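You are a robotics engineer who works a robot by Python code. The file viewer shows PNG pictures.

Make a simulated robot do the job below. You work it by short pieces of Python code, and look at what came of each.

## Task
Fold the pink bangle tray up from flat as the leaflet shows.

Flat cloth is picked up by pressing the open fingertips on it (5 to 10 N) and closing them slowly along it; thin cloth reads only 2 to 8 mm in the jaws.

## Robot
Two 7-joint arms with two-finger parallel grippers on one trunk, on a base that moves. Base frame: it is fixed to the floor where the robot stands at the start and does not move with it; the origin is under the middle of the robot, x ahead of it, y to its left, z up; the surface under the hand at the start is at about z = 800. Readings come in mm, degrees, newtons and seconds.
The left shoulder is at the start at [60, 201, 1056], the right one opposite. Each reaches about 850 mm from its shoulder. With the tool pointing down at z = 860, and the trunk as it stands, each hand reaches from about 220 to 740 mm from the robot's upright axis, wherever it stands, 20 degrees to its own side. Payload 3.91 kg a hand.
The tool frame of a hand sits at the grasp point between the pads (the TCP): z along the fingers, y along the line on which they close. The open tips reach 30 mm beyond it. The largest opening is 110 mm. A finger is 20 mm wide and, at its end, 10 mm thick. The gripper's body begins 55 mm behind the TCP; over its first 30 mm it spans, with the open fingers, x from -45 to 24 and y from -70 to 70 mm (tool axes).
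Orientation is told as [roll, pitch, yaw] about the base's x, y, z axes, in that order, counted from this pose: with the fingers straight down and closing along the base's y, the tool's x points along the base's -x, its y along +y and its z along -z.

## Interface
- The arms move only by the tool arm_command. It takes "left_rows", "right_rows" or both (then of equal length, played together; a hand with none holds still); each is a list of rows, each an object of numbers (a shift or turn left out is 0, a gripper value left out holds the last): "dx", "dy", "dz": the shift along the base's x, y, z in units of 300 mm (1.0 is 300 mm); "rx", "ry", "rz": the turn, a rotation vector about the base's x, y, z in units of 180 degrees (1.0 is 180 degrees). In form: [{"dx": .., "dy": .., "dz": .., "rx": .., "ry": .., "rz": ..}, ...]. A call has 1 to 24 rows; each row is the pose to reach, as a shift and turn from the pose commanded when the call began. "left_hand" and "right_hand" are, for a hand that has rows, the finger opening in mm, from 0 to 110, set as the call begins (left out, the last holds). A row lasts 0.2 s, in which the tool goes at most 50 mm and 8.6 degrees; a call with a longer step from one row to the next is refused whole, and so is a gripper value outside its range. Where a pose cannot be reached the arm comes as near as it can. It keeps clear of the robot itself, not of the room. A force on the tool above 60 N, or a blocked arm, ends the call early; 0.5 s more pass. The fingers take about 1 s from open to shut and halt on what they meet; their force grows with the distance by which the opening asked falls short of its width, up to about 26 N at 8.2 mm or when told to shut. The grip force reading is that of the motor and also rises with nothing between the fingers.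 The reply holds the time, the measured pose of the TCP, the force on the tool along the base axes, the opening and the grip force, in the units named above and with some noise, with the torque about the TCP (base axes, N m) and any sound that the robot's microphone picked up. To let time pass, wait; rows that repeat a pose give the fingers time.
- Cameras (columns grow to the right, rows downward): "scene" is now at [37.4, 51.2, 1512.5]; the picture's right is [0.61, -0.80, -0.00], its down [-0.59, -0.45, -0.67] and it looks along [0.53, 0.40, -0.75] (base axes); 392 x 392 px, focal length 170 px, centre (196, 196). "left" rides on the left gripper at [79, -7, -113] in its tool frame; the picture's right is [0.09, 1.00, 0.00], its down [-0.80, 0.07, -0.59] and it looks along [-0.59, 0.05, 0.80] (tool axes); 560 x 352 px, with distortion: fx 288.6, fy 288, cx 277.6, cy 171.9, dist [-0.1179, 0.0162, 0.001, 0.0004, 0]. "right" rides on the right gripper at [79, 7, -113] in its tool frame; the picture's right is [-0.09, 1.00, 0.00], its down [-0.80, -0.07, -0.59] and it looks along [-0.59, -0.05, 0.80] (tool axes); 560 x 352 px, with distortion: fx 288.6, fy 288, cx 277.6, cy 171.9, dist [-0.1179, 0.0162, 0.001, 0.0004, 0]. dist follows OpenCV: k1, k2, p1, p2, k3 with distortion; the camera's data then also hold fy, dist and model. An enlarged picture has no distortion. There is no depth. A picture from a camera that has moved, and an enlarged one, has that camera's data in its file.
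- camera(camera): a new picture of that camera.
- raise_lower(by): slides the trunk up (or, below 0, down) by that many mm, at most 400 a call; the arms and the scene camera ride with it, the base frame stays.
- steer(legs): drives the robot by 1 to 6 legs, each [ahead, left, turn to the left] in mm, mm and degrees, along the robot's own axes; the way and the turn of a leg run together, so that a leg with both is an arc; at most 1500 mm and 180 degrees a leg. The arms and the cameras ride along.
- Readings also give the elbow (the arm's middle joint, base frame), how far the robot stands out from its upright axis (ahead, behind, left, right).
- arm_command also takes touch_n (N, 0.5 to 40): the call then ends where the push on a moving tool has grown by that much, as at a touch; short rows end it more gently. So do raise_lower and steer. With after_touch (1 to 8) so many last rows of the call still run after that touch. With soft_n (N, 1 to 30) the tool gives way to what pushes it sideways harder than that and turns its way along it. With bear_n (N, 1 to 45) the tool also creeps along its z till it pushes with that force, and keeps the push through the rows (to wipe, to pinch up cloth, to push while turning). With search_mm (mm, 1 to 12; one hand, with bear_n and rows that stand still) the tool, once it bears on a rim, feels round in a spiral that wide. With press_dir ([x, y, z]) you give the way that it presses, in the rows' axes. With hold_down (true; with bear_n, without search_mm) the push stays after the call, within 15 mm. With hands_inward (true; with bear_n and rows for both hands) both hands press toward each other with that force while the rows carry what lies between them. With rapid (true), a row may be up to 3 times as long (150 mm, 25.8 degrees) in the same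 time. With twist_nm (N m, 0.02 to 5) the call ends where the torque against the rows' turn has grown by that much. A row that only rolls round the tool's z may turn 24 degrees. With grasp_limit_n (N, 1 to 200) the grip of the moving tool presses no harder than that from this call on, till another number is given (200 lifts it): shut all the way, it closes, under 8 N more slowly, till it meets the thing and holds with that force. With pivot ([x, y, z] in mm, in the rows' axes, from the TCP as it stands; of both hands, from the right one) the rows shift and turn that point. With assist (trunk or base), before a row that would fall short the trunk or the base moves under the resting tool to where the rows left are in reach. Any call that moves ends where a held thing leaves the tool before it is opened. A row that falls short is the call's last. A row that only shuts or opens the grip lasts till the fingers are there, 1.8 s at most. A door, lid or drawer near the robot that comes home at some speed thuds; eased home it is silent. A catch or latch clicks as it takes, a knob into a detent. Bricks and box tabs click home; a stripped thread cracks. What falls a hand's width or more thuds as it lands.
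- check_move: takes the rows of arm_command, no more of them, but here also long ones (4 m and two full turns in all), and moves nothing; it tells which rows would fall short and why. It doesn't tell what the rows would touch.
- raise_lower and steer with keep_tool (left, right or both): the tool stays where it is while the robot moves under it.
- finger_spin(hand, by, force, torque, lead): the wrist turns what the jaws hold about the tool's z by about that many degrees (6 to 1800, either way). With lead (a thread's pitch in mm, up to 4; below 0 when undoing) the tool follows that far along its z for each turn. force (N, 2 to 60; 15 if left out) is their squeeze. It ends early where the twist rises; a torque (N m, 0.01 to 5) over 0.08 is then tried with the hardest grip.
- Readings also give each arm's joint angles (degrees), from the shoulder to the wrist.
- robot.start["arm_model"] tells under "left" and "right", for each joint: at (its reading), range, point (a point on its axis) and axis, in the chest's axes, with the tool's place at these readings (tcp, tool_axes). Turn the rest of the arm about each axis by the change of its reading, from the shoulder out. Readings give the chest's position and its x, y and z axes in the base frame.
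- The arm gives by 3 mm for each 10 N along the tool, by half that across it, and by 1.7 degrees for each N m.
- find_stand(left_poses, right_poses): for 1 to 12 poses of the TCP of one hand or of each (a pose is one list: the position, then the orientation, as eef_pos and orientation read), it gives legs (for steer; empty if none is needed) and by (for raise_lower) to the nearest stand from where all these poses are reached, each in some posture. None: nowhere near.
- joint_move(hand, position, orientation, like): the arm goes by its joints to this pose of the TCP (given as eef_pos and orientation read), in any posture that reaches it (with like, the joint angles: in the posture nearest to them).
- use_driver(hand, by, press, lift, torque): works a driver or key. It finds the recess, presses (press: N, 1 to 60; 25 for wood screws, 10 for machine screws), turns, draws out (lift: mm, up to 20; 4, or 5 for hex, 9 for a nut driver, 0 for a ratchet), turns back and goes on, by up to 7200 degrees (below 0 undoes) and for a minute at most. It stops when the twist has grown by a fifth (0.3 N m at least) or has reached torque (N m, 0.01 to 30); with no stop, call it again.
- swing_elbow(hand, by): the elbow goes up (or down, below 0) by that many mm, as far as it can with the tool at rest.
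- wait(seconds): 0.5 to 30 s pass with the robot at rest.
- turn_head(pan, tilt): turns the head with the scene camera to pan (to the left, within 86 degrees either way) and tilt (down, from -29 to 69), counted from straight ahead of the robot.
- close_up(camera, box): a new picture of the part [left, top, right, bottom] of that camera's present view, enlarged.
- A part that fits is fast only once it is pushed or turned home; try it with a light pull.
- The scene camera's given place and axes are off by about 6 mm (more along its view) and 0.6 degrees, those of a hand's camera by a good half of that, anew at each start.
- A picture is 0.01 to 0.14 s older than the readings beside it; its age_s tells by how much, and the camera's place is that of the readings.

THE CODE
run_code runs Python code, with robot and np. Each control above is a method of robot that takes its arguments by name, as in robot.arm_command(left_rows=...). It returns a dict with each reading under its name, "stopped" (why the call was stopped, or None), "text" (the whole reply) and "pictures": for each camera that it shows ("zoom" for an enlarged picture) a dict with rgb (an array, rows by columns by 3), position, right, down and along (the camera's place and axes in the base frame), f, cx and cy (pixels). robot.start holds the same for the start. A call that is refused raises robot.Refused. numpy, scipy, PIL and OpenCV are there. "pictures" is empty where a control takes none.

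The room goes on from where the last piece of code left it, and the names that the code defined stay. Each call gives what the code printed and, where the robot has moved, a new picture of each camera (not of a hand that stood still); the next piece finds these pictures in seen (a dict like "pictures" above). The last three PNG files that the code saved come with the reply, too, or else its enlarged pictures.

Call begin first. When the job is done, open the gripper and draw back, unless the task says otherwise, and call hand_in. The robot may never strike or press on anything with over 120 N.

Request:
begin()

```text
The code runs in /workdir/runs/start0.
t: 0.0
left_eef_pos: [288.8, 339.3, 1132.4]
left_orientation: [0.0, 0.1, -0.1]
left_ft_force: [0.8, 0.2, -0.4]
left_ft_torque: [0.02, -0.01, 0.0]
left_finger_gap: 110.0
left_gripper_force: 0.0
left_joint angles: [7.1, -14.0, -0.8, 106.9, -20.1, 84.5, -6.4]
left_elbow: [-21.8, 304.6, 1370.0]
right_eef_pos: [445.4, 5.0, 1072.0]
right_orientation: [0.0, 0.1, 0.0]
right_ft_force: [0.1, -0.5, 0.1]
right_ft_torque: [-0.05, -0.02, -0.04]
right_finger_gap: 110.1
right_gripper_force: 0.1
right_joint angles: [-38.9, 34.6, -5.8, 82.5, -13.7, 74.9, 38.7]
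right_elbow: [212.6, -183.5, 1356.3]
trunk travel left (down, up): [-500.0, 90.0]
robot x, y, heading: [2.3, 0.8, 0.2]
stands out: [498.0, 287.0, 410.0, 298.0]
chest position: [1.6, 0.2, 1055.7]
chest axes: [[1.0, 0.0, -0.0012], [0.0, 1.0, -0.0008], [0.0012, 0.0008, 1.0]]
head pan, tilt: [37.3, 48.2]
at 0 s; pictures: scene, right, left
```

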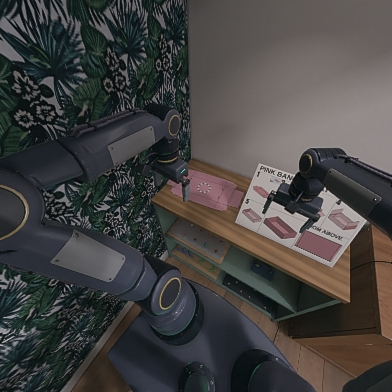

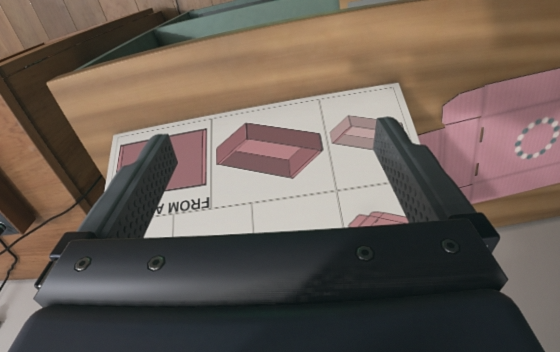

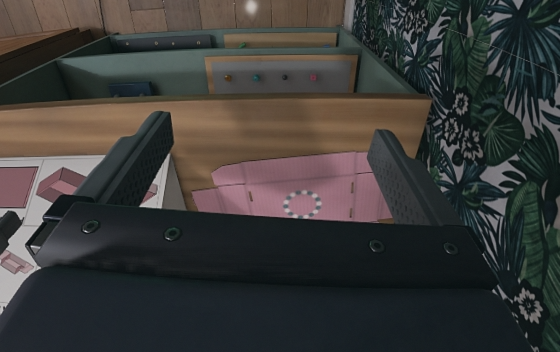

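```python
import numpy as np, json
from PIL import Image
print(robot.start.keys())
print(json.dumps(robot.start['arm_model'], default=str)[:3000])
for k,p in robot.start['pictures'].items():
    print(k,{a:b for a,b in p.items() if a!='rgb'})
r=robot.close_up(camera='scene', box=[230,150,370,290])
Image.fromarray(r['pictures']['zoom']['rgb']).save('a.png')
r=robot.close_up(camera='scene', box=[160,145,260,245])
Image.fromarray(r['pictures']['zoom']['rgb']).save('b.png')
print(r['text'])
```

```text
dict_keys(['stopped', 'text', 't', 'left_eef_pos', 'left_orientation', 'left_ft_force', 'left_ft_torque', 'left_finger_gap', 'left_gripper_force', 'left_joint angles', 'left_elbow', 'right_eef_pos', 'right_orientation', 'right_ft_force', 'right_ft_torque', 'right_finger_gap', 'right_gripper_force', 'right_joint angles', 'right_elbow', 'trunk travel left (down, up)', 'robot x, y, heading', 'stands out', 'chest position', 'chest axes', 'head pan, tilt', 'pictures', 'arm_model'])
{"left": {"at": [7.07, -13.96, -0.82, 106.9, -20.15, 84.55, -6.38], "range": [[-129.0, 129.0], [-84.0, 118.0], [-147.0, 147.0], [2.0, 152.0], [-164.0, 164.0], [-115.0, 115.0], [-172.0, 172.0]], "point": [[58.9, 145.5, -150.8], [58.7, 200.6, 0.5], [34.3, 231.4, 93.9], [-22.6, 303.4, 312.0], [76.2, 314.4, 302.6], [286.1, 337.9, 282.8], [286.2, 338.0, 212.8]], "axis": [[-0.0011, 0.3422, 0.9397], [-0.1226, 0.9325, -0.3397], [0.2406, -0.3042, -0.9218], [-0.1365, 0.9296, -0.3424], [-0.9894, -0.1107, 0.0938], [-0.1111, 0.9938, 0.0006], [-0.0012, -0.0008, 1.0]], "slides": [false, false, false, false, false, false, false], "tcp": [286.4, 338.1, 77.8], "tool_axes": [[-1.0, 0.0, -0.0012], [0.0, 1.0, 0.0008], [0.0012, 0.0008, -1.0]]}, "right": {"at": [-38.86, 34.56, -5.84, 82.48, -13.73, 74.9, 38.67], "range": [[-129.0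, 129.0], [-84.0, 118.0], [-147.0, 147.0], [2.0, 152.0], [-164.0, 164.0], [-115.0, 115.0], [-172.0, 172.0]], "point": [[58.9, -146.9, -151.0], [58.7, -202.2, 0.1], [103.4, -197.1, 91.0], [207.7, -185.0, 303.1], [282.9, -124.7, 277.2], [442.9, 3.4, 222.2], [443.0, 3.4, 152.2]], "axis": [[0.0011, 0.3436, -0.9391], [-0.6277, 0.7313, 0.2669], [0.4406, 0.0511, 0.8962], [-0.5591, 0.7968, 0.2294], [0.754, 0.6036, -0.2592], [-0.625, 0.7806, 0.0001], [0.001, 0.0009, -1.0]], "slides": [false, false, false, false, false, false, false], "tcp": [443.1, 3.6, 17.2], "tool_axes": [[-1.0, -0.0001, -0.001], [-0.0001, 1.0, 0.0009], [0.001, 0.0009, -1.0]]}}
scene {'position': array([  37.4,   51.2, 1512.5]), 'right': array([ 6.062e-01, -7.953e-01, -1.000e-04]), 'down': array([-0.5939, -0.4526, -0.6651]), 'along': array([ 0.5289,  0.4033, -0.7467]), 'f': 169.9, 'cx': 196.0, 'cy': 196.0, 'age_s': 0.043}
right {'position': array([ 365.4,   10.9, 1184. ]), 'right': array([ 8.86e-02,  9.96e-01, -9.00e-04]), 'down': array([ 0.8016, -0.0708,  0.5936]), 'along': array([ 0.5913, -0.0532, -0.8047]), 'f': 288.6, 'cx': 277.6, 'cy': 171.9, 'fy': 288.0, 'dist': array([-0.1179,  0.0162,  0.001 ,  0.0004,  0.    ]), 'model': 'radial', 'age_s': 0.039}
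left {'position': array([ 210.8,  332.5, 1246.4]), 'right': array([-8.88e-02,  9.96e-01,  3.00e-04]), 'down': array([0.8003, 0.0712, 0.5954]), 'along': array([ 0.593 ,  0.0532, -0.8035]), 'f': 288.6, 'cx': 277.6, 'cy': 171.9, 'fy': 288.0, 'dist': array([-0.1179,  0.0162,  0.001 ,  0.0004,  0.    ]), 'model': 'radial', 'age_s': 0.031}
3.92 times; it has an f, cx and cy of its own
at 0 s; pictures: a.png, b.png
```

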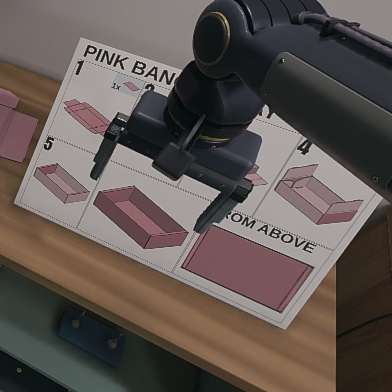

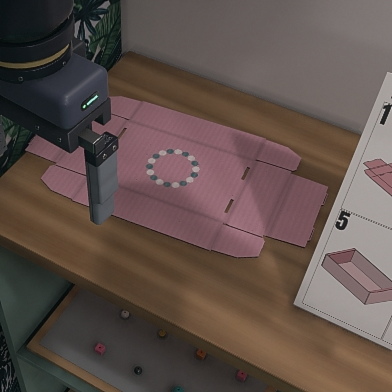

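```python
from scipy.spatial.transform import Rotation as Rot
import cv2
R0=np.array([[-1,0,0],[0,1,0],[0,0,-1.]])
def ori2R(o): return Rot.from_euler('xyz',o,degrees=True).as_matrix()@R0
def R2ori(R): return Rot.from_matrix(R@R0.T).as_euler('xyz',degrees=True)
S={'last':robot.start}
def upd(r):
    if 'left_eef_pos' in r: S['last']=r
    return r
def pose(h):
    r=S['last']; return np.array(r[h+'_eef_pos'],float), ori2R(r[h+'_orientation'])
def brief(r,hs=('left','right')):
    for h in hs:
        print(h,'pos',r[h+'_eef_pos'],'ori',r[h+'_orientation'],'F',r[h+'_ft_force'],'T',r[h+'_ft_torque'],'gap',r[h+'_finger_gap'],'gf',r[h+'_gripper_force'])
    print('t',r['t'],'stopped',r['stopped'])
def mkrows(h,p1,R1=None,step=45,astep=7.5,nmin=1):
    p0,Rc=pose(h)
    d=np.array(p1,float)-p0
    rv=np.zeros(3) if R1 is None else Rot.from_matrix(R1@Rc.T).as_rotvec(degrees=True)
    n=max(nmin,int(np.ceil(np.linalg.norm(d)/step)),int(np.ceil(np.linalg.norm(rv)/astep)))
    return [dict(zip(['dx','dy','dz','rx','ry','rz'],map(float,list(d*i/n/300)+list(rv*i/n/180)))) for i in range(1,n+1)]
rows=mkrows('right',[330,-250,1150])
r=upd(robot.arm_command(right_rows=rows)); print(r['text'])
r=upd(robot.turn_head(pan=10,tilt=48))
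r=robot.camera(camera='scene'); Image.fromarray(r['pictures']['scene']['rgb']).save('a.png')
```

```text
t: 2.0
left_eef_pos: [289.5, 338.5, 1132.0]
left_orientation: [-0.1, 0.1, -0.1]
left_ft_force: [0.2, 0.1, -0.2]
left_ft_torque: [0.02, 0.01, -0.03]
left_finger_gap: 110.0
left_gripper_force: 0.0
left_joint angles: [7.1, -13.9, -0.8, 106.9, -20.1, 84.6, -6.4]
left_elbow: [-20.8, 306.4, 1369.8]
right_eef_pos: [329.9, -251.8, 1148.3]
right_orientation: [0.0, 0.1, 0.0]
right_ft_force: [-0.7, -0.2, -0.3]
right_ft_torque: [-0.01, 0.02, -0.01]
right_finger_gap: 110.1
right_gripper_force: 0.1
right_joint angles: [-26.6, -6.1, -13.7, 103.2, -20.9, 87.7, 14.9]
right_elbow: [28.4, -332.9, 1364.2]
right joints allow a turn about the tool's z of: [160.0, -190.0]
trunk travel left (down, up): [-500.0, 90.0]
robot x, y, heading: [2.3, 0.8, 0.2]
stands out: [376.0, 287.0, 409.0, 401.0]
chest position: [0.6, 0.6, 1055.3]
chest axes: [[1.0, 0.0, -0.0008], [0.0, 1.0, -0.0002], [0.0008, 0.0002, 1.0]]
head pan, tilt: [37.3, 48.2]
at 3 s; pictures: scene, right, a.png
```

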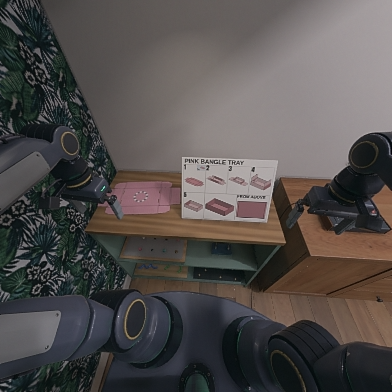

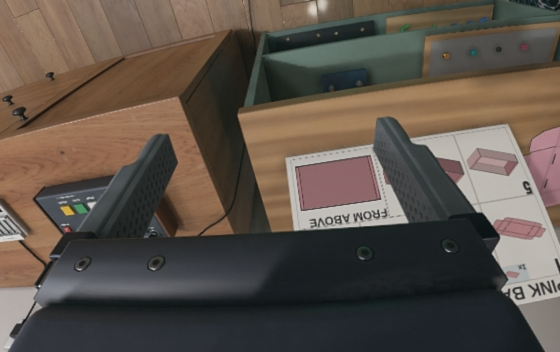

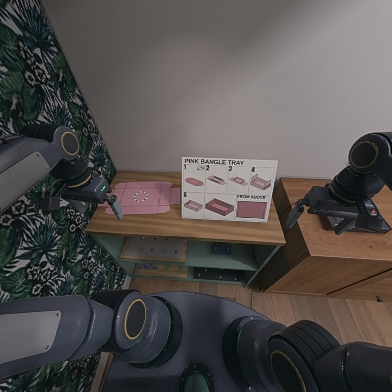

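```python
def zoom(cam,box,fn=None,size=None):
    r=robot.close_up(camera=cam,box=list(box)); p=r['pictures']['zoom']
    if fn:
        im=Image.fromarray(p['rgb'])
        if size: im=im.resize((size,int(size*im.height/im.width)),Image.LANCZOS)
        im.save(fn)
    return p
zoom('scene',[178,140,282,244],'a.png',900)
zoom('scene',[180,160,232,212],'b.png',900)
zoom('scene',[226,160,278,212],'c.png',900)
```

```text
at 3 s; pictures: a.png, b.png, c.png
```

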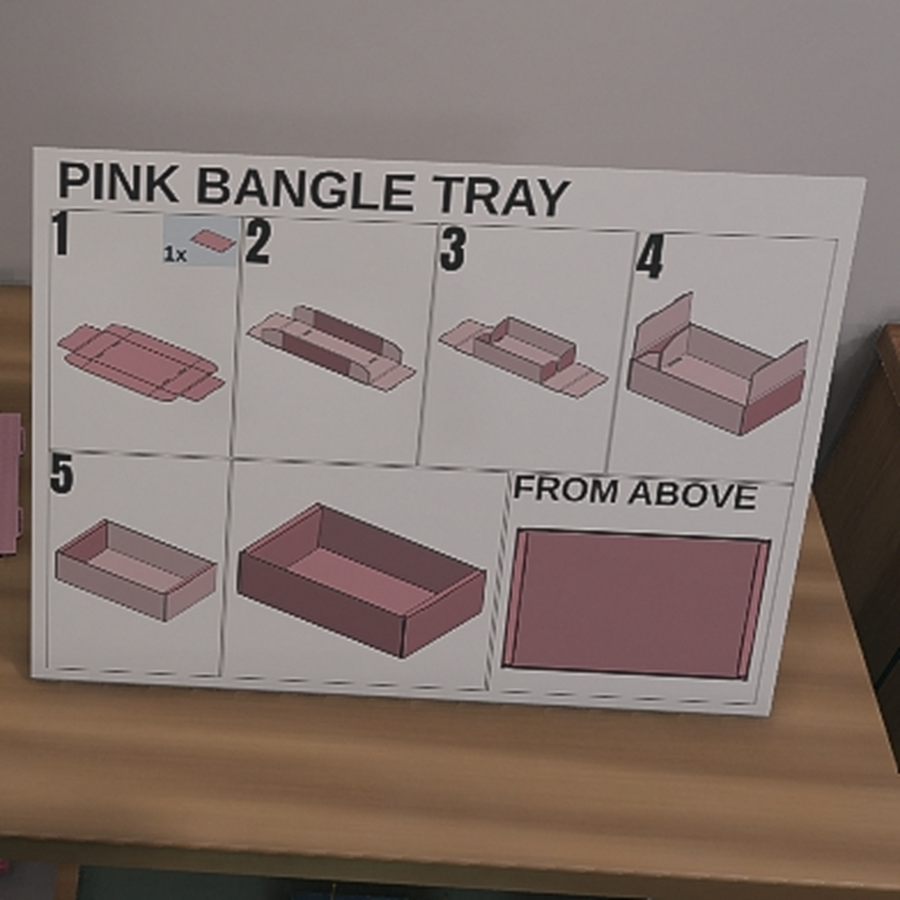

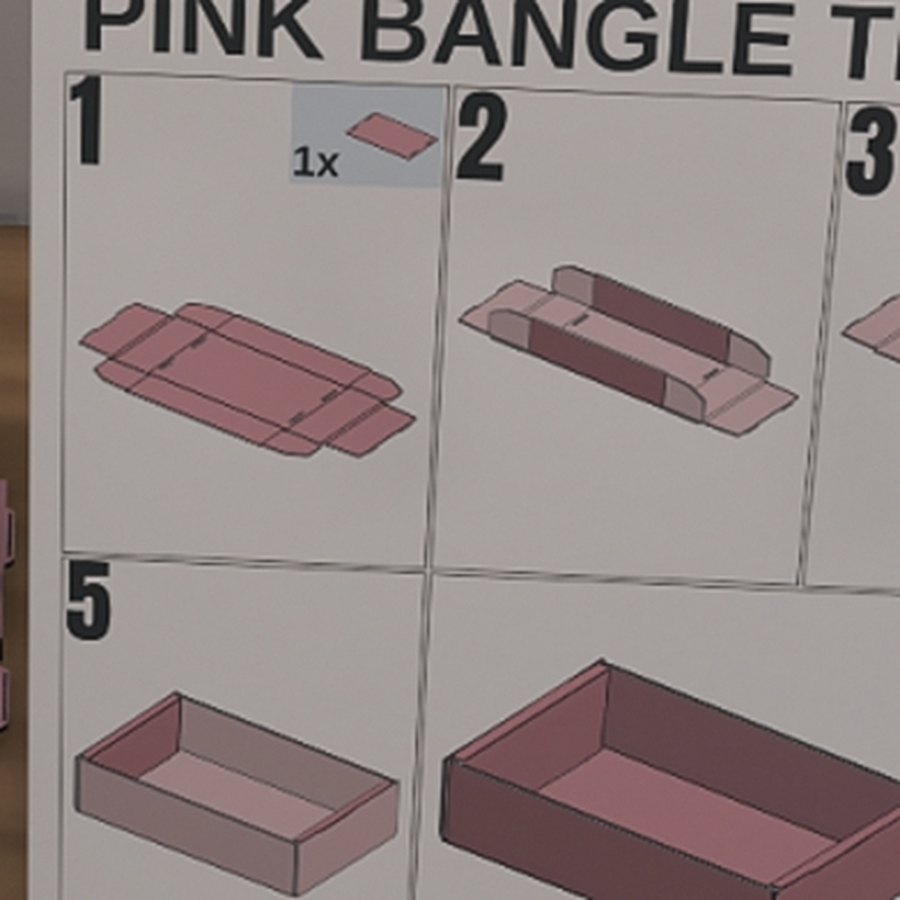

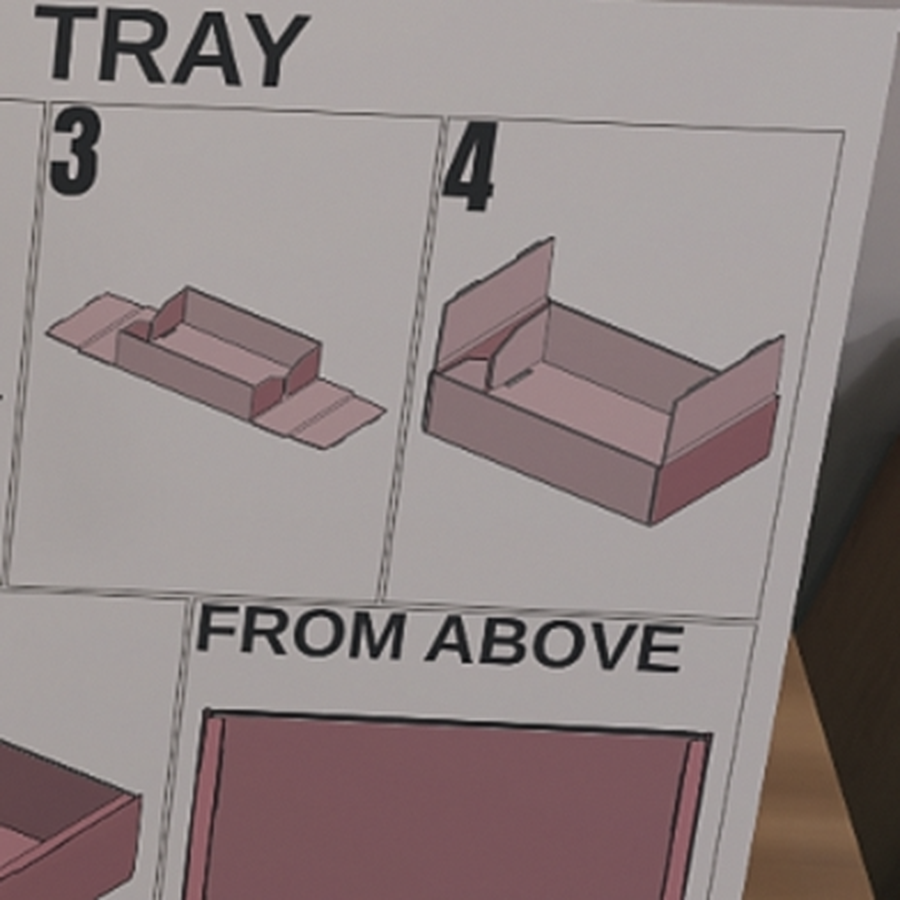

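```python
def ray(p,u,v):
    fy=p.get('fy',p['f'])
    if 'dist' in p and p['dist'] is not None:
        K=np.array([[p['f'],0,p['cx']],[0,fy,p['cy']],[0,0,1]])
        xy=cv2.undistortPointsIter(np.array([[[u,v]]],float),K,np.array(p['dist'],float),None,None,(3,50,1e-9))[0,0]
    else: xy=[(u-p['cx'])/p['f'],(v-p['cy'])/fy]
    d=xy[0]*np.array(p['right'])+xy[1]*np.array(p['down'])+np.array(p['along'])
    return np.array(p['position'],float),d/np.linalg.norm(d)
def onz(p,u,v,z):
    o,d=ray(p,u,v); return o+d*(z-o[2])/d[2]
def proj(p,X):
    X=np.atleast_2d(np.array(X,float))-np.array(p['position'])
    c=np.stack([X@np.array(p['right']),X@np.array(p['down']),X@np.array(p['along'])],1)
    x=c[:,0]/c[:,2]; y=c[:,1]/c[:,2]
    if 'dist' in p and p['dist'] is not None:
        k1,k2,p1,p2,k3=p['dist']; r2=x*x+y*y; f=1+k1*r2+k2*r2**2+k3*r2**3
        x,y=x*f+2*p1*x*y+p2*(r2+2*x*x), y*f+p1*(r2+2*y*y)+2*p2*x*y
    return np.stack([p['f']*x+p['cx'],p.get('fy',p['f'])*y+p['cy']],1)
def ortho(p,z,xr,yr,s=3,fn=None,grid=20):
    # top view: up = +x, left = +y
    xs=np.arange(xr[1],xr[0],-1/s); ys=np.arange(yr[1],yr[0],-1/s)
    XX,YY=np.meshgrid(xs,ys,indexing='ij')
    uv=proj(p,np.stack([XX.ravel(),YY.ravel(),np.full(XX.size,z)],1)).astype(np.float32)
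    im=cv2.remap(np.ascontiguousarray(p['rgb']),uv[:,0].reshape(XX.shape),uv[:,1].reshape(XX.shape),cv2.INTER_CUBIC)
    if grid:
        ov=im.copy()
        for x in np.arange(np.ceil(xr[0]/grid)*grid,xr[1],grid):
            v=int(round((xr[1]-x)*s)); cv2.line(ov,(0,v),(im.shape[1],v),(0,255,255),1); cv2.putText(im,str(int(x)),(2,v-2),0,0.4,(255,255,0),1);cv2.putText(ov,str(int(x)),(2,v-2),0,0.4,(255,255,0),1)
        for y in np.arange(np.ceil(yr[0]/grid)*grid,yr[1],grid):
            u=int(round((yr[1]-y)*s)); cv2.line(ov,(u,0),(u,im.shape[0]),(0,255,255),1); cv2.putText(im,str(int(y)),(u+2,12),0,0.4,(255,255,0),1);cv2.putText(ov,str(int(y)),(u+2,12),0,0.4,(255,255,0),1)
        im=cv2.addWeighted(im,0.8,ov,0.2,0)
    if fn: Image.fromarray(im).save(fn)
    return im
def tri(obs):
    A=np.zeros((3,3));b=np.zeros(3)
    for p,u,v in obs:
        o,d=ray(p,u,v); M=np.eye(3)-np.outer(d,d); A+=M; b+=M@o
    X=np.linalg.solve(A,b); return X
rows=mkrows('left',[250,400,1180])
r=upd(robot.arm_command(left_rows=rows)); brief(r)
p=zoom('scene',[80,135,200,255],'a.png',900)
ortho(p,800,[300,800],[60,620],2,'b.png',grid=50)
ps=r['pictures']['scene']
for uv in [(85,231),(285,243),(117,170),(283,178),(181,218),(266,223)]: print(uv,onz(ps,*uv,800).round())
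```

```text
left pos [247.7, 401.6, 1179.4] ori [-0.2, 0.0, 0.0] F [-0.5, -0.4, 0.1] T [-0.01, 0.0, 0.0] gap 110.0 gf 0.1
right pos [329.8, -251.4, 1148.4] ori [0.0, 0.1, 0.0] F [0.0, -0.4, 0.2] T [0.04, -0.01, 0.02] gap 110.1 gf 0.1
t 4.2 stopped None
Traceback (most recent call last):
  File "code4", line 44, in <module>
    ps=r['pictures']['scene']
       ~~~~~~~~~~~~~^^^^^^^^^
KeyError: 'scene'
at 4 s; pictures: scene, left, a.png, b.png
```

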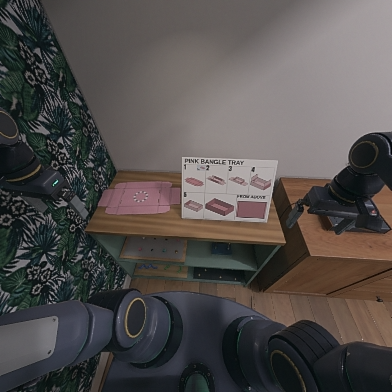

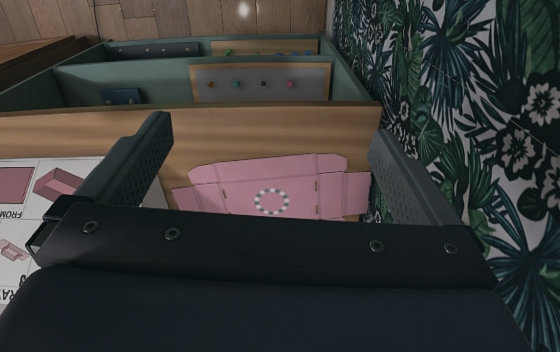

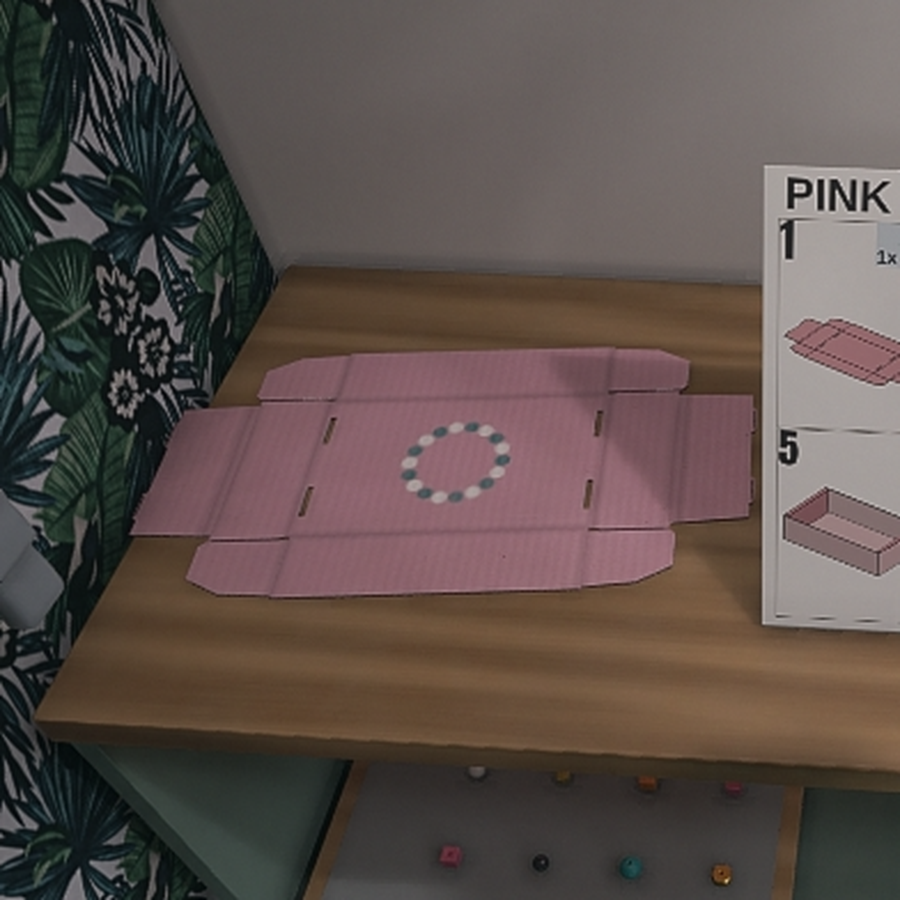

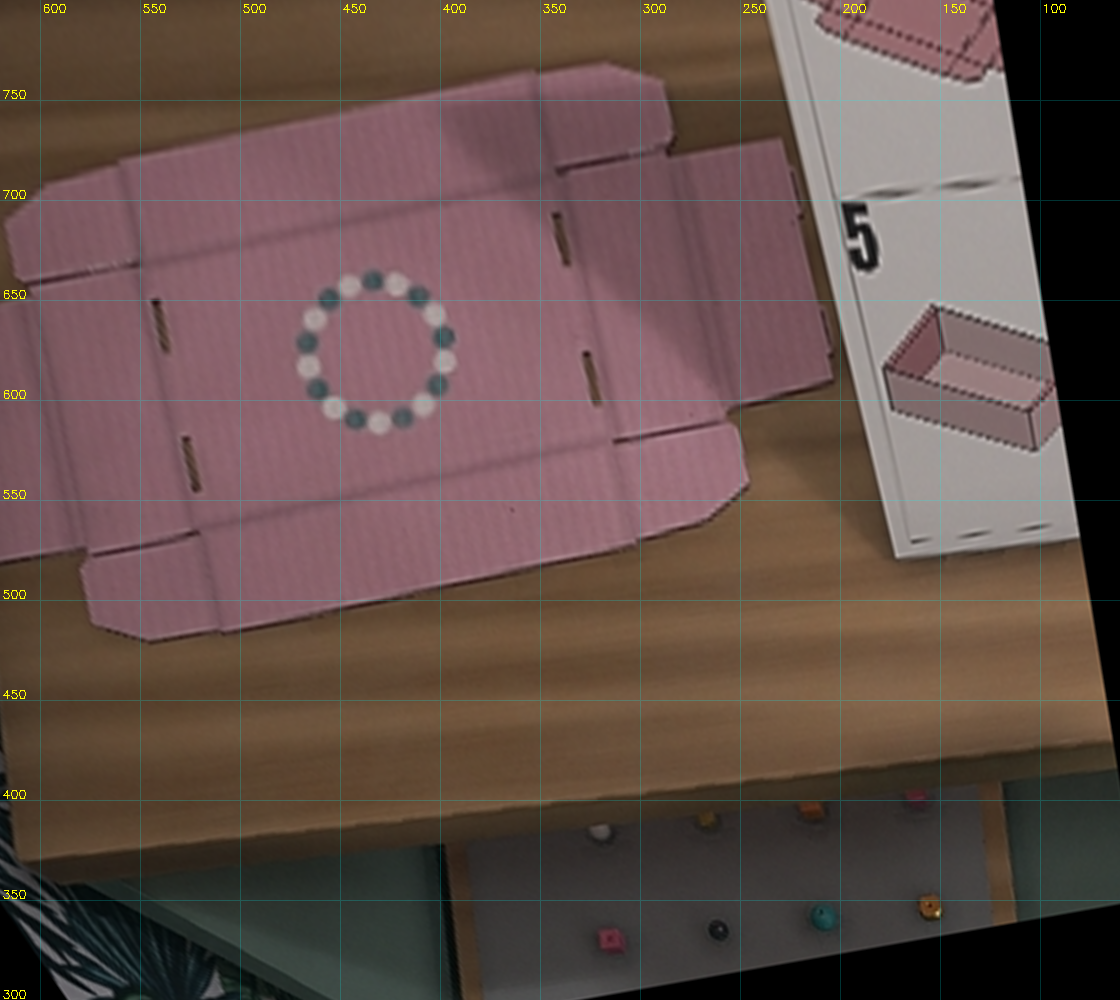

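```python
def cam(c): return robot.camera(camera=c)['pictures'][c]
ps=cam('scene'); pl=cam('left')
zs=zoom('scene',[80,135,200,255]); print(zs['rgb'].shape)
zl=zoom('left',[160,100,400,250],'a.png',1120); print(zl['rgb'].shape)
ortho(ps,800,[250,1000],[-450,800],0.9,'b.png',grid=50)
ortho(zl,800,[300,800],[60,620],2,'c.png',grid=50)
```

```text
(392, 392, 3)
(350, 560, 3)
at 4 s; pictures: a.png, b.png, c.png
```

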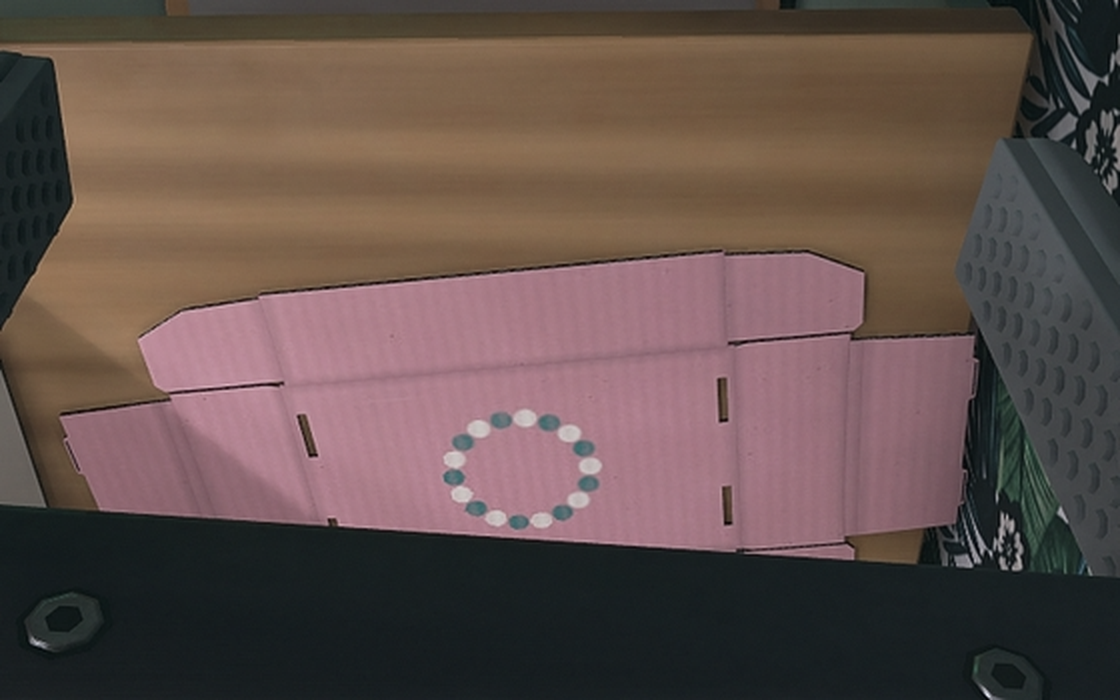

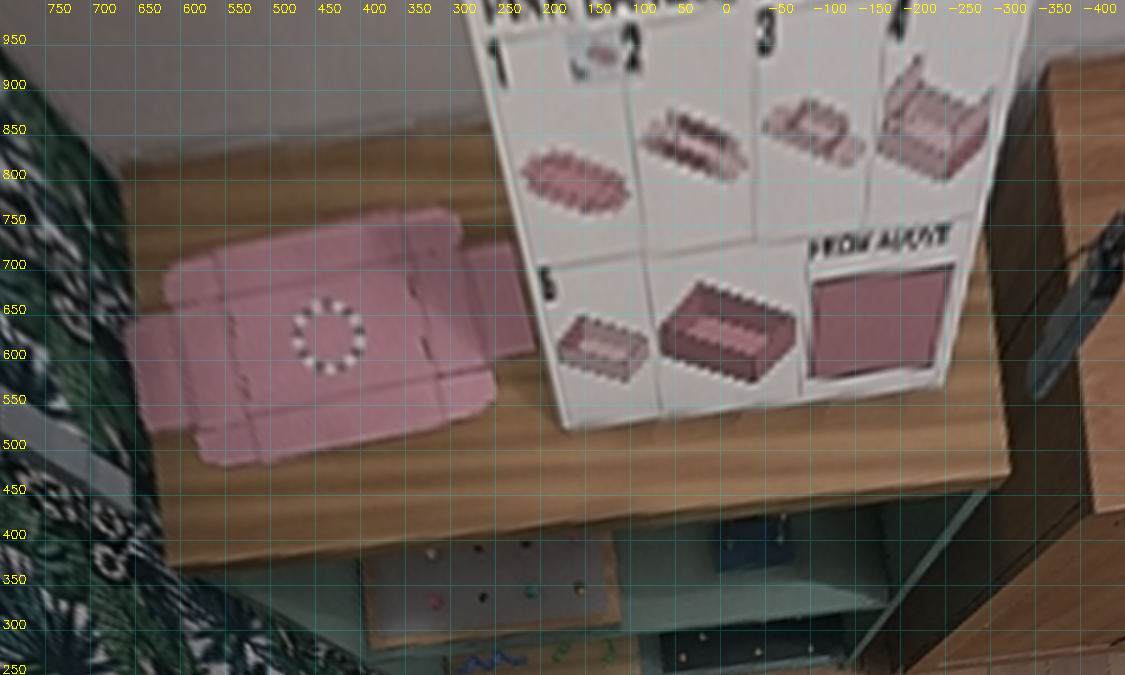

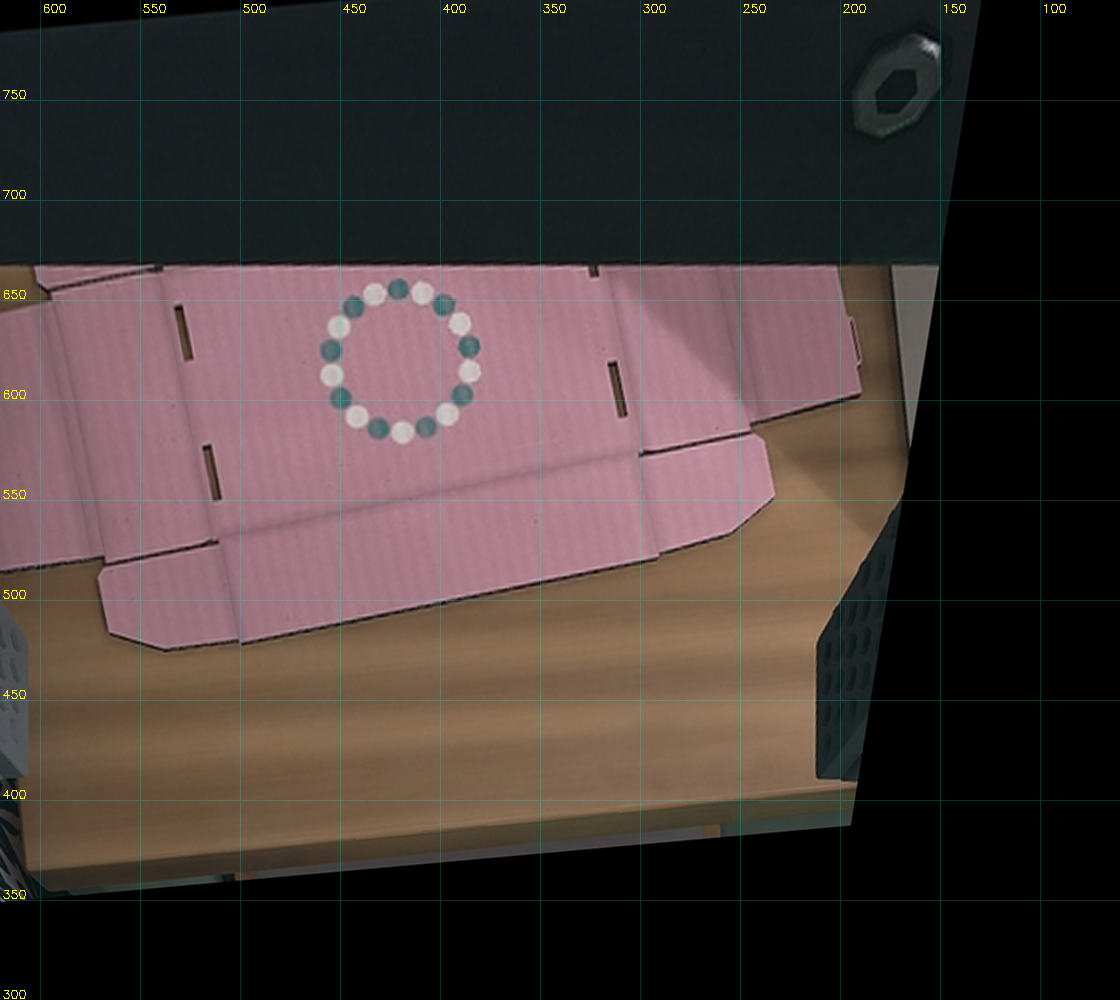

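```python
r=upd(robot.turn_head(pan=70,tilt=60))
p1=cam('scene'); Image.fromarray(p1['rgb']).resize((980,980),Image.LANCZOS).save('a.png')
ortho(p1,0,[-900,900],[-400,1100],0.6,'b.png',grid=100)
r=upd(robot.turn_head(pan=20,tilt=60))
p2=cam('scene'); Image.fromarray(p2['rgb']).resize((980,980),Image.LANCZOS).save('c.png')
print(r['text'])
```

```text
t: 7.4
left_eef_pos: [248.2, 401.2, 1179.0]
left_orientation: [-0.1, 0.1, 0.0]
left_ft_force: [0.3, -0.3, -0.1]
left_ft_torque: [0.01, 0.0, 0.0]
left_finger_gap: 110.0
left_gripper_force: 0.1
left_joint angles: [9.7, -18.3, -7.9, 97.6, -21.6, 94.0, -20.2]
left_elbow: [-48.3, 291.6, 1364.1]
right_eef_pos: [329.9, -251.4, 1148.4]
right_orientation: [0.0, 0.1, 0.0]
right_ft_force: [0.3, 0.2, 0.6]
right_ft_torque: [0.02, 0.01, -0.03]
right_finger_gap: 110.1
right_gripper_force: 0.1
right_joint angles: [-26.7, -6.0, -13.6, 103.2, -20.9, 87.7, 15.0]
right_elbow: [30.2, -331.6, 1362.5]
trunk travel left (down, up): [-500.0, 90.0]
robot x, y, heading: [2.3, 0.8, 0.2]
stands out: [376.0, 287.0, 472.0, 401.0]
chest position: [0.4, 0.6, 1055.3]
chest axes: [[1.0, 0.0, -0.0005], [0.0, 1.0, -0.0002], [0.0005, 0.0002, 1.0]]
head pan, tilt: [20.1, 60.0]
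at 7 s; pictures: scene, a.png, b.png, c.png
```

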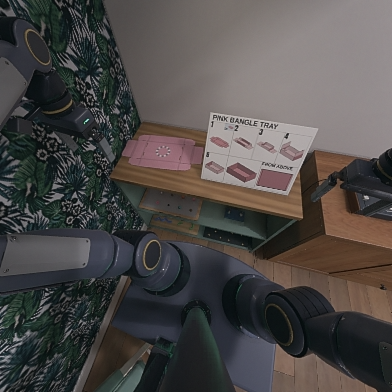

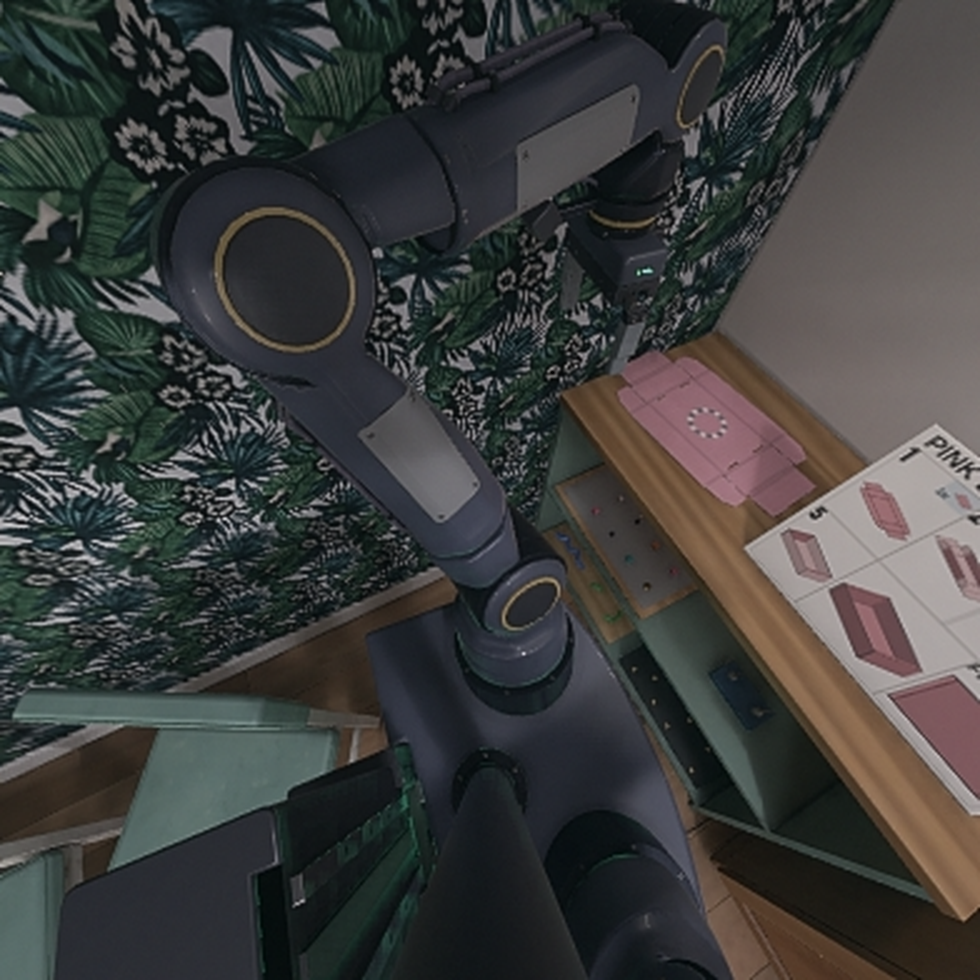

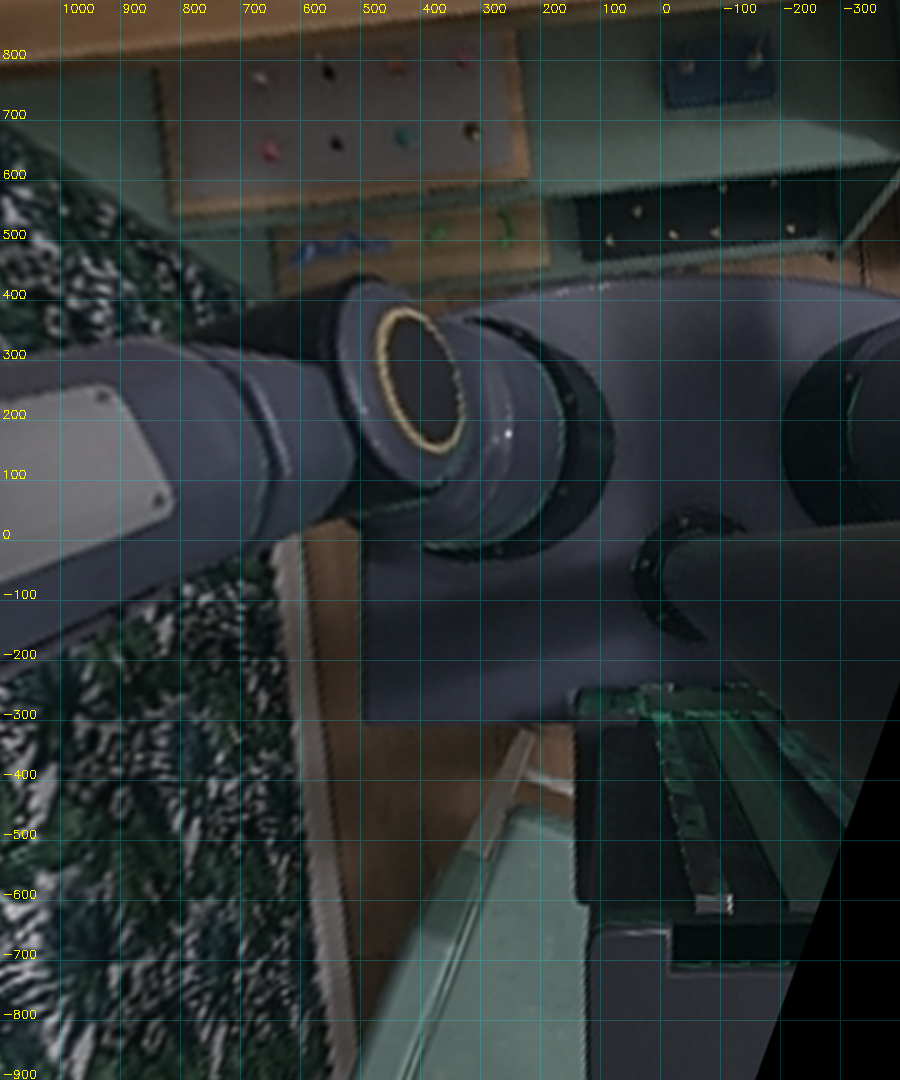

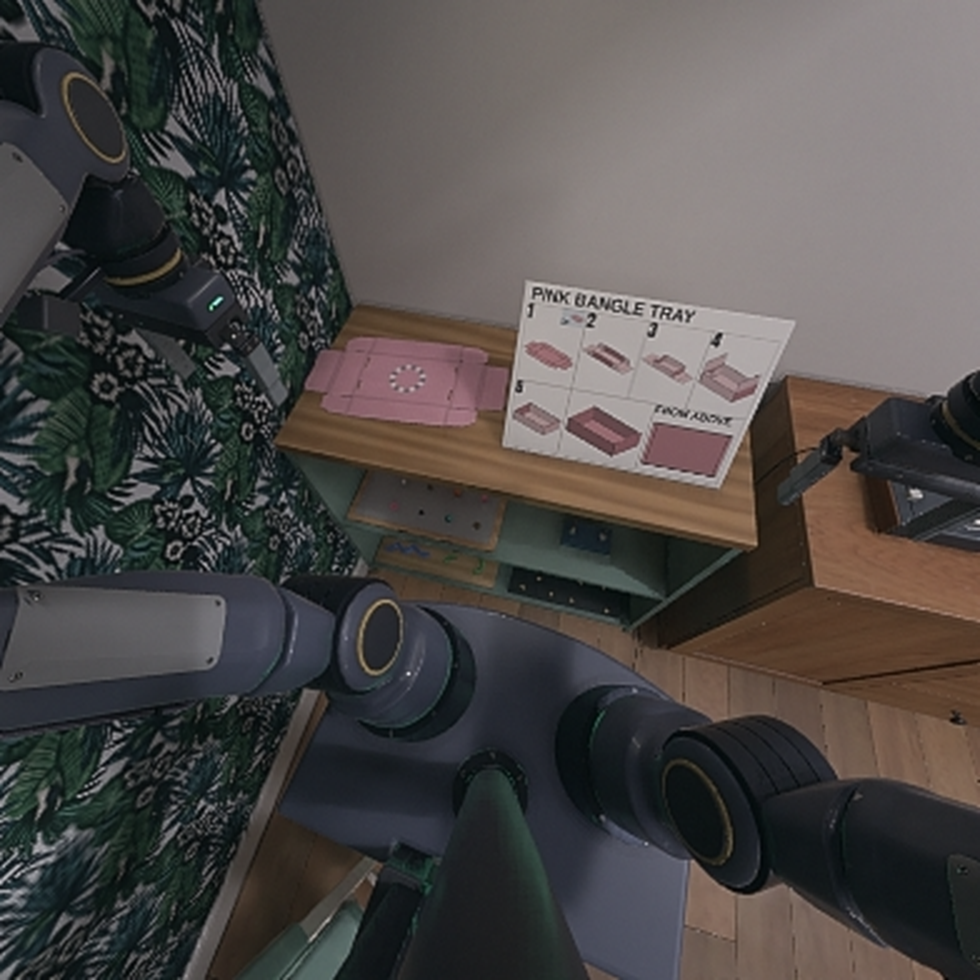

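```python
def go(h,p1,R1=None,step=45,astep=7.5,nmin=1,hand=None,show=True,**kw):
    rows=mkrows(h,p1,R1,step,astep,nmin)
    assert len(rows)<=24,len(rows)
    a={h+'_rows':rows}
    if hand is not None: a[h+'_hand']=hand
    r=upd(robot.arm_command(**a,**kw))
    if show: brief(r,(h,))
    return r
r=go('left',[250,420,1180],ori2R([0,0,-150]),astep=8)
print(r['text'])
p=cam('left'); Image.fromarray(p['rgb']).resize((1120,704),Image.LANCZOS).save('a.png')
ortho(p,0,[-900,500],[-400,800],0.7,'b.png',grid=100);
```

```text
left pos [251.0, 419.3, 1182.2] ori [0.1, 0.0, -149.9] F [-0.1, -0.5, 0.2] T [0.03, 0.06, 0.01] gap 110.0 gf 0.1
t 12.2 stopped None
t: 12.2
left_eef_pos: [251.0, 419.3, 1182.2]
left_orientation: [0.1, 0.0, -149.9]
left_ft_force: [-0.1, -0.5, 0.2]
left_ft_torque: [0.03, 0.06, 0.01]
left_finger_gap: 110.0
left_gripper_force: 0.1
left_joint angles: [-21.1, -20.4, -29.7, 94.8, -30.0, 99.0, -163.0]
left_elbow: [-49.9, 350.3, 1337.5]
right_eef_pos: [329.9, -251.3, 1148.4]
right_orientation: [-0.1, 0.1, 0.0]
right_ft_force: [-0.4, 0.5, -0.2]
right_ft_torque: [0.01, -0.01, -0.01]
right_finger_gap: 110.1
right_gripper_force: 0.0
right_joint angles: [-26.7, -6.0, -13.6, 103.2, -20.9, 87.7, 15.0]
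right_elbow: [30.2, -331.6, 1362.5]
left joints allow a turn about the tool's z of: [30.0, -360.0]
trunk travel left (down, up): [-500.0, 90.0]
robot x, y, heading: [2.3, 0.8, 0.2]
stands out: [376.0, 287.0, 489.0, 401.0]
chest position: [0.4, 0.7, 1055.3]
chest axes: [[1.0, 0.0, -0.0005], [0.0, 1.0, -0.0003], [0.0005, 0.0003, 1.0]]
head pan, tilt: [20.0, 60.0]
at 12 s; pictures: scene, left, a.png, b.png
```

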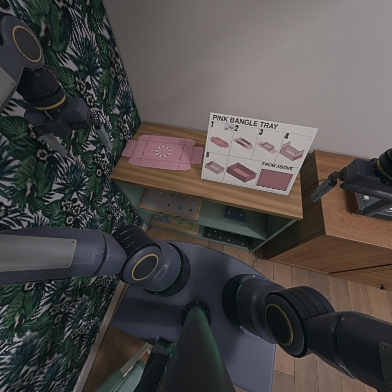

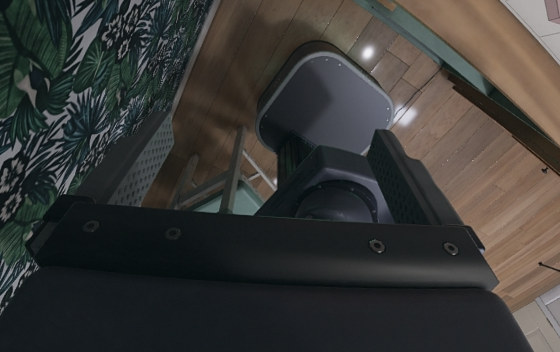

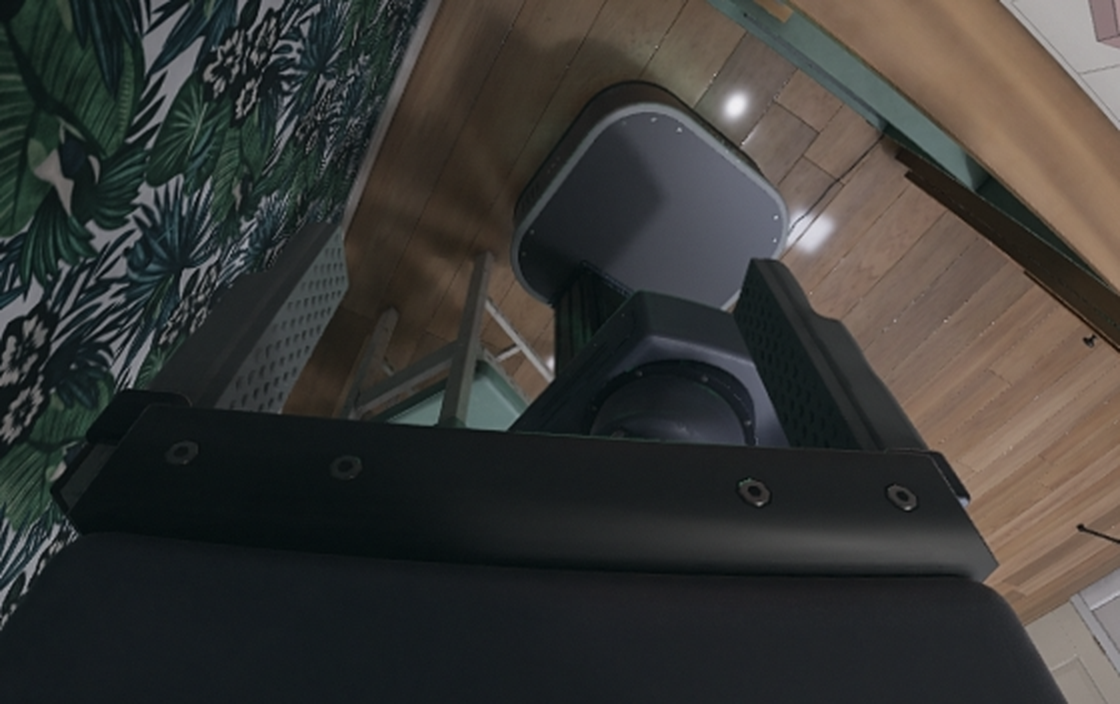

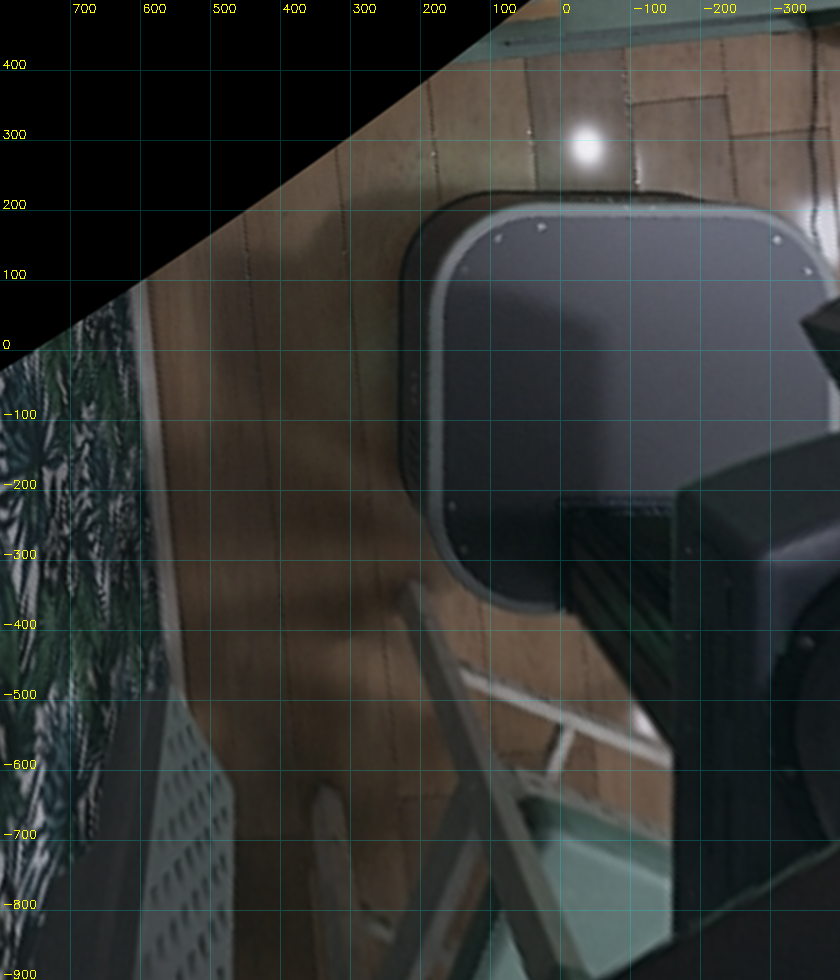

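```python
r=go('left',[300,210,1150],ori2R([0,0,0]),astep=8)
print(r['left_elbow'],r['stands out'],r['left_joint angles'])
r=upd(robot.steer(legs=[[60,0,0],[10,130,0],[0,0,16]])); print(r['text'])
r=upd(robot.turn_head(pan=12,tilt=55))
```

```text
left pos [298.5, 210.2, 1150.6] ori [0.1, 0.1, -0.1] F [0.1, 0.7, 0.2] T [-0.02, -0.03, 0.0] gap 110.0 gf 0.0
t 16.5 stopped None
[7.2, 318.1, 1367.9] [376.0, 287.0, 389.0, 401.0] [-3.2, -9.2, 15.9, 108.0, -16.5, 87.8, 20.4]
t: 19.3
left_eef_pos: [298.7, 414.7, 1150.5]
left_orientation: [0.2, 0.0, 16.0]
left_ft_force: [-0.9, 0.0, 0.3]
left_ft_torque: [0.01, -0.01, 0.02]
left_finger_gap: 110.0
left_gripper_force: 0.0
left_joint angles: [-3.2, -9.3, 15.8, 108.0, -16.5, 87.7, 20.2]
left_elbow: [-14.4, 435.7, 1367.8]
right_eef_pos: [457.7, -20.8, 1148.1]
right_orientation: [-0.1, 0.2, 16.1]
right_ft_force: [0.0, 0.8, 0.7]
right_ft_torque: [0.0, -0.05, 0.05]
right_finger_gap: 110.1
right_gripper_force: 0.0
right_joint angles: [-26.7, -6.0, -13.6, 103.1, -21.0, 87.7, 15.0]
right_elbow: [191.8, -182.1, 1366.9]
trunk travel left (down, up): [-500.0, 90.0]
robot x, y, heading: [72.7, 131.8, 16.1]
stands out: [376.0, 287.0, 388.0, 401.0]
chest position: [71.4, 129.6, 1055.1]
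chest axes: [[0.9606, 0.278, -0.0007], [-0.278, 0.9606, 0.0002], [0.0007, 0.0, 1.0]]
head pan, tilt: [20.0, 60.0]
at 20 s; pictures: scene, right, left
```

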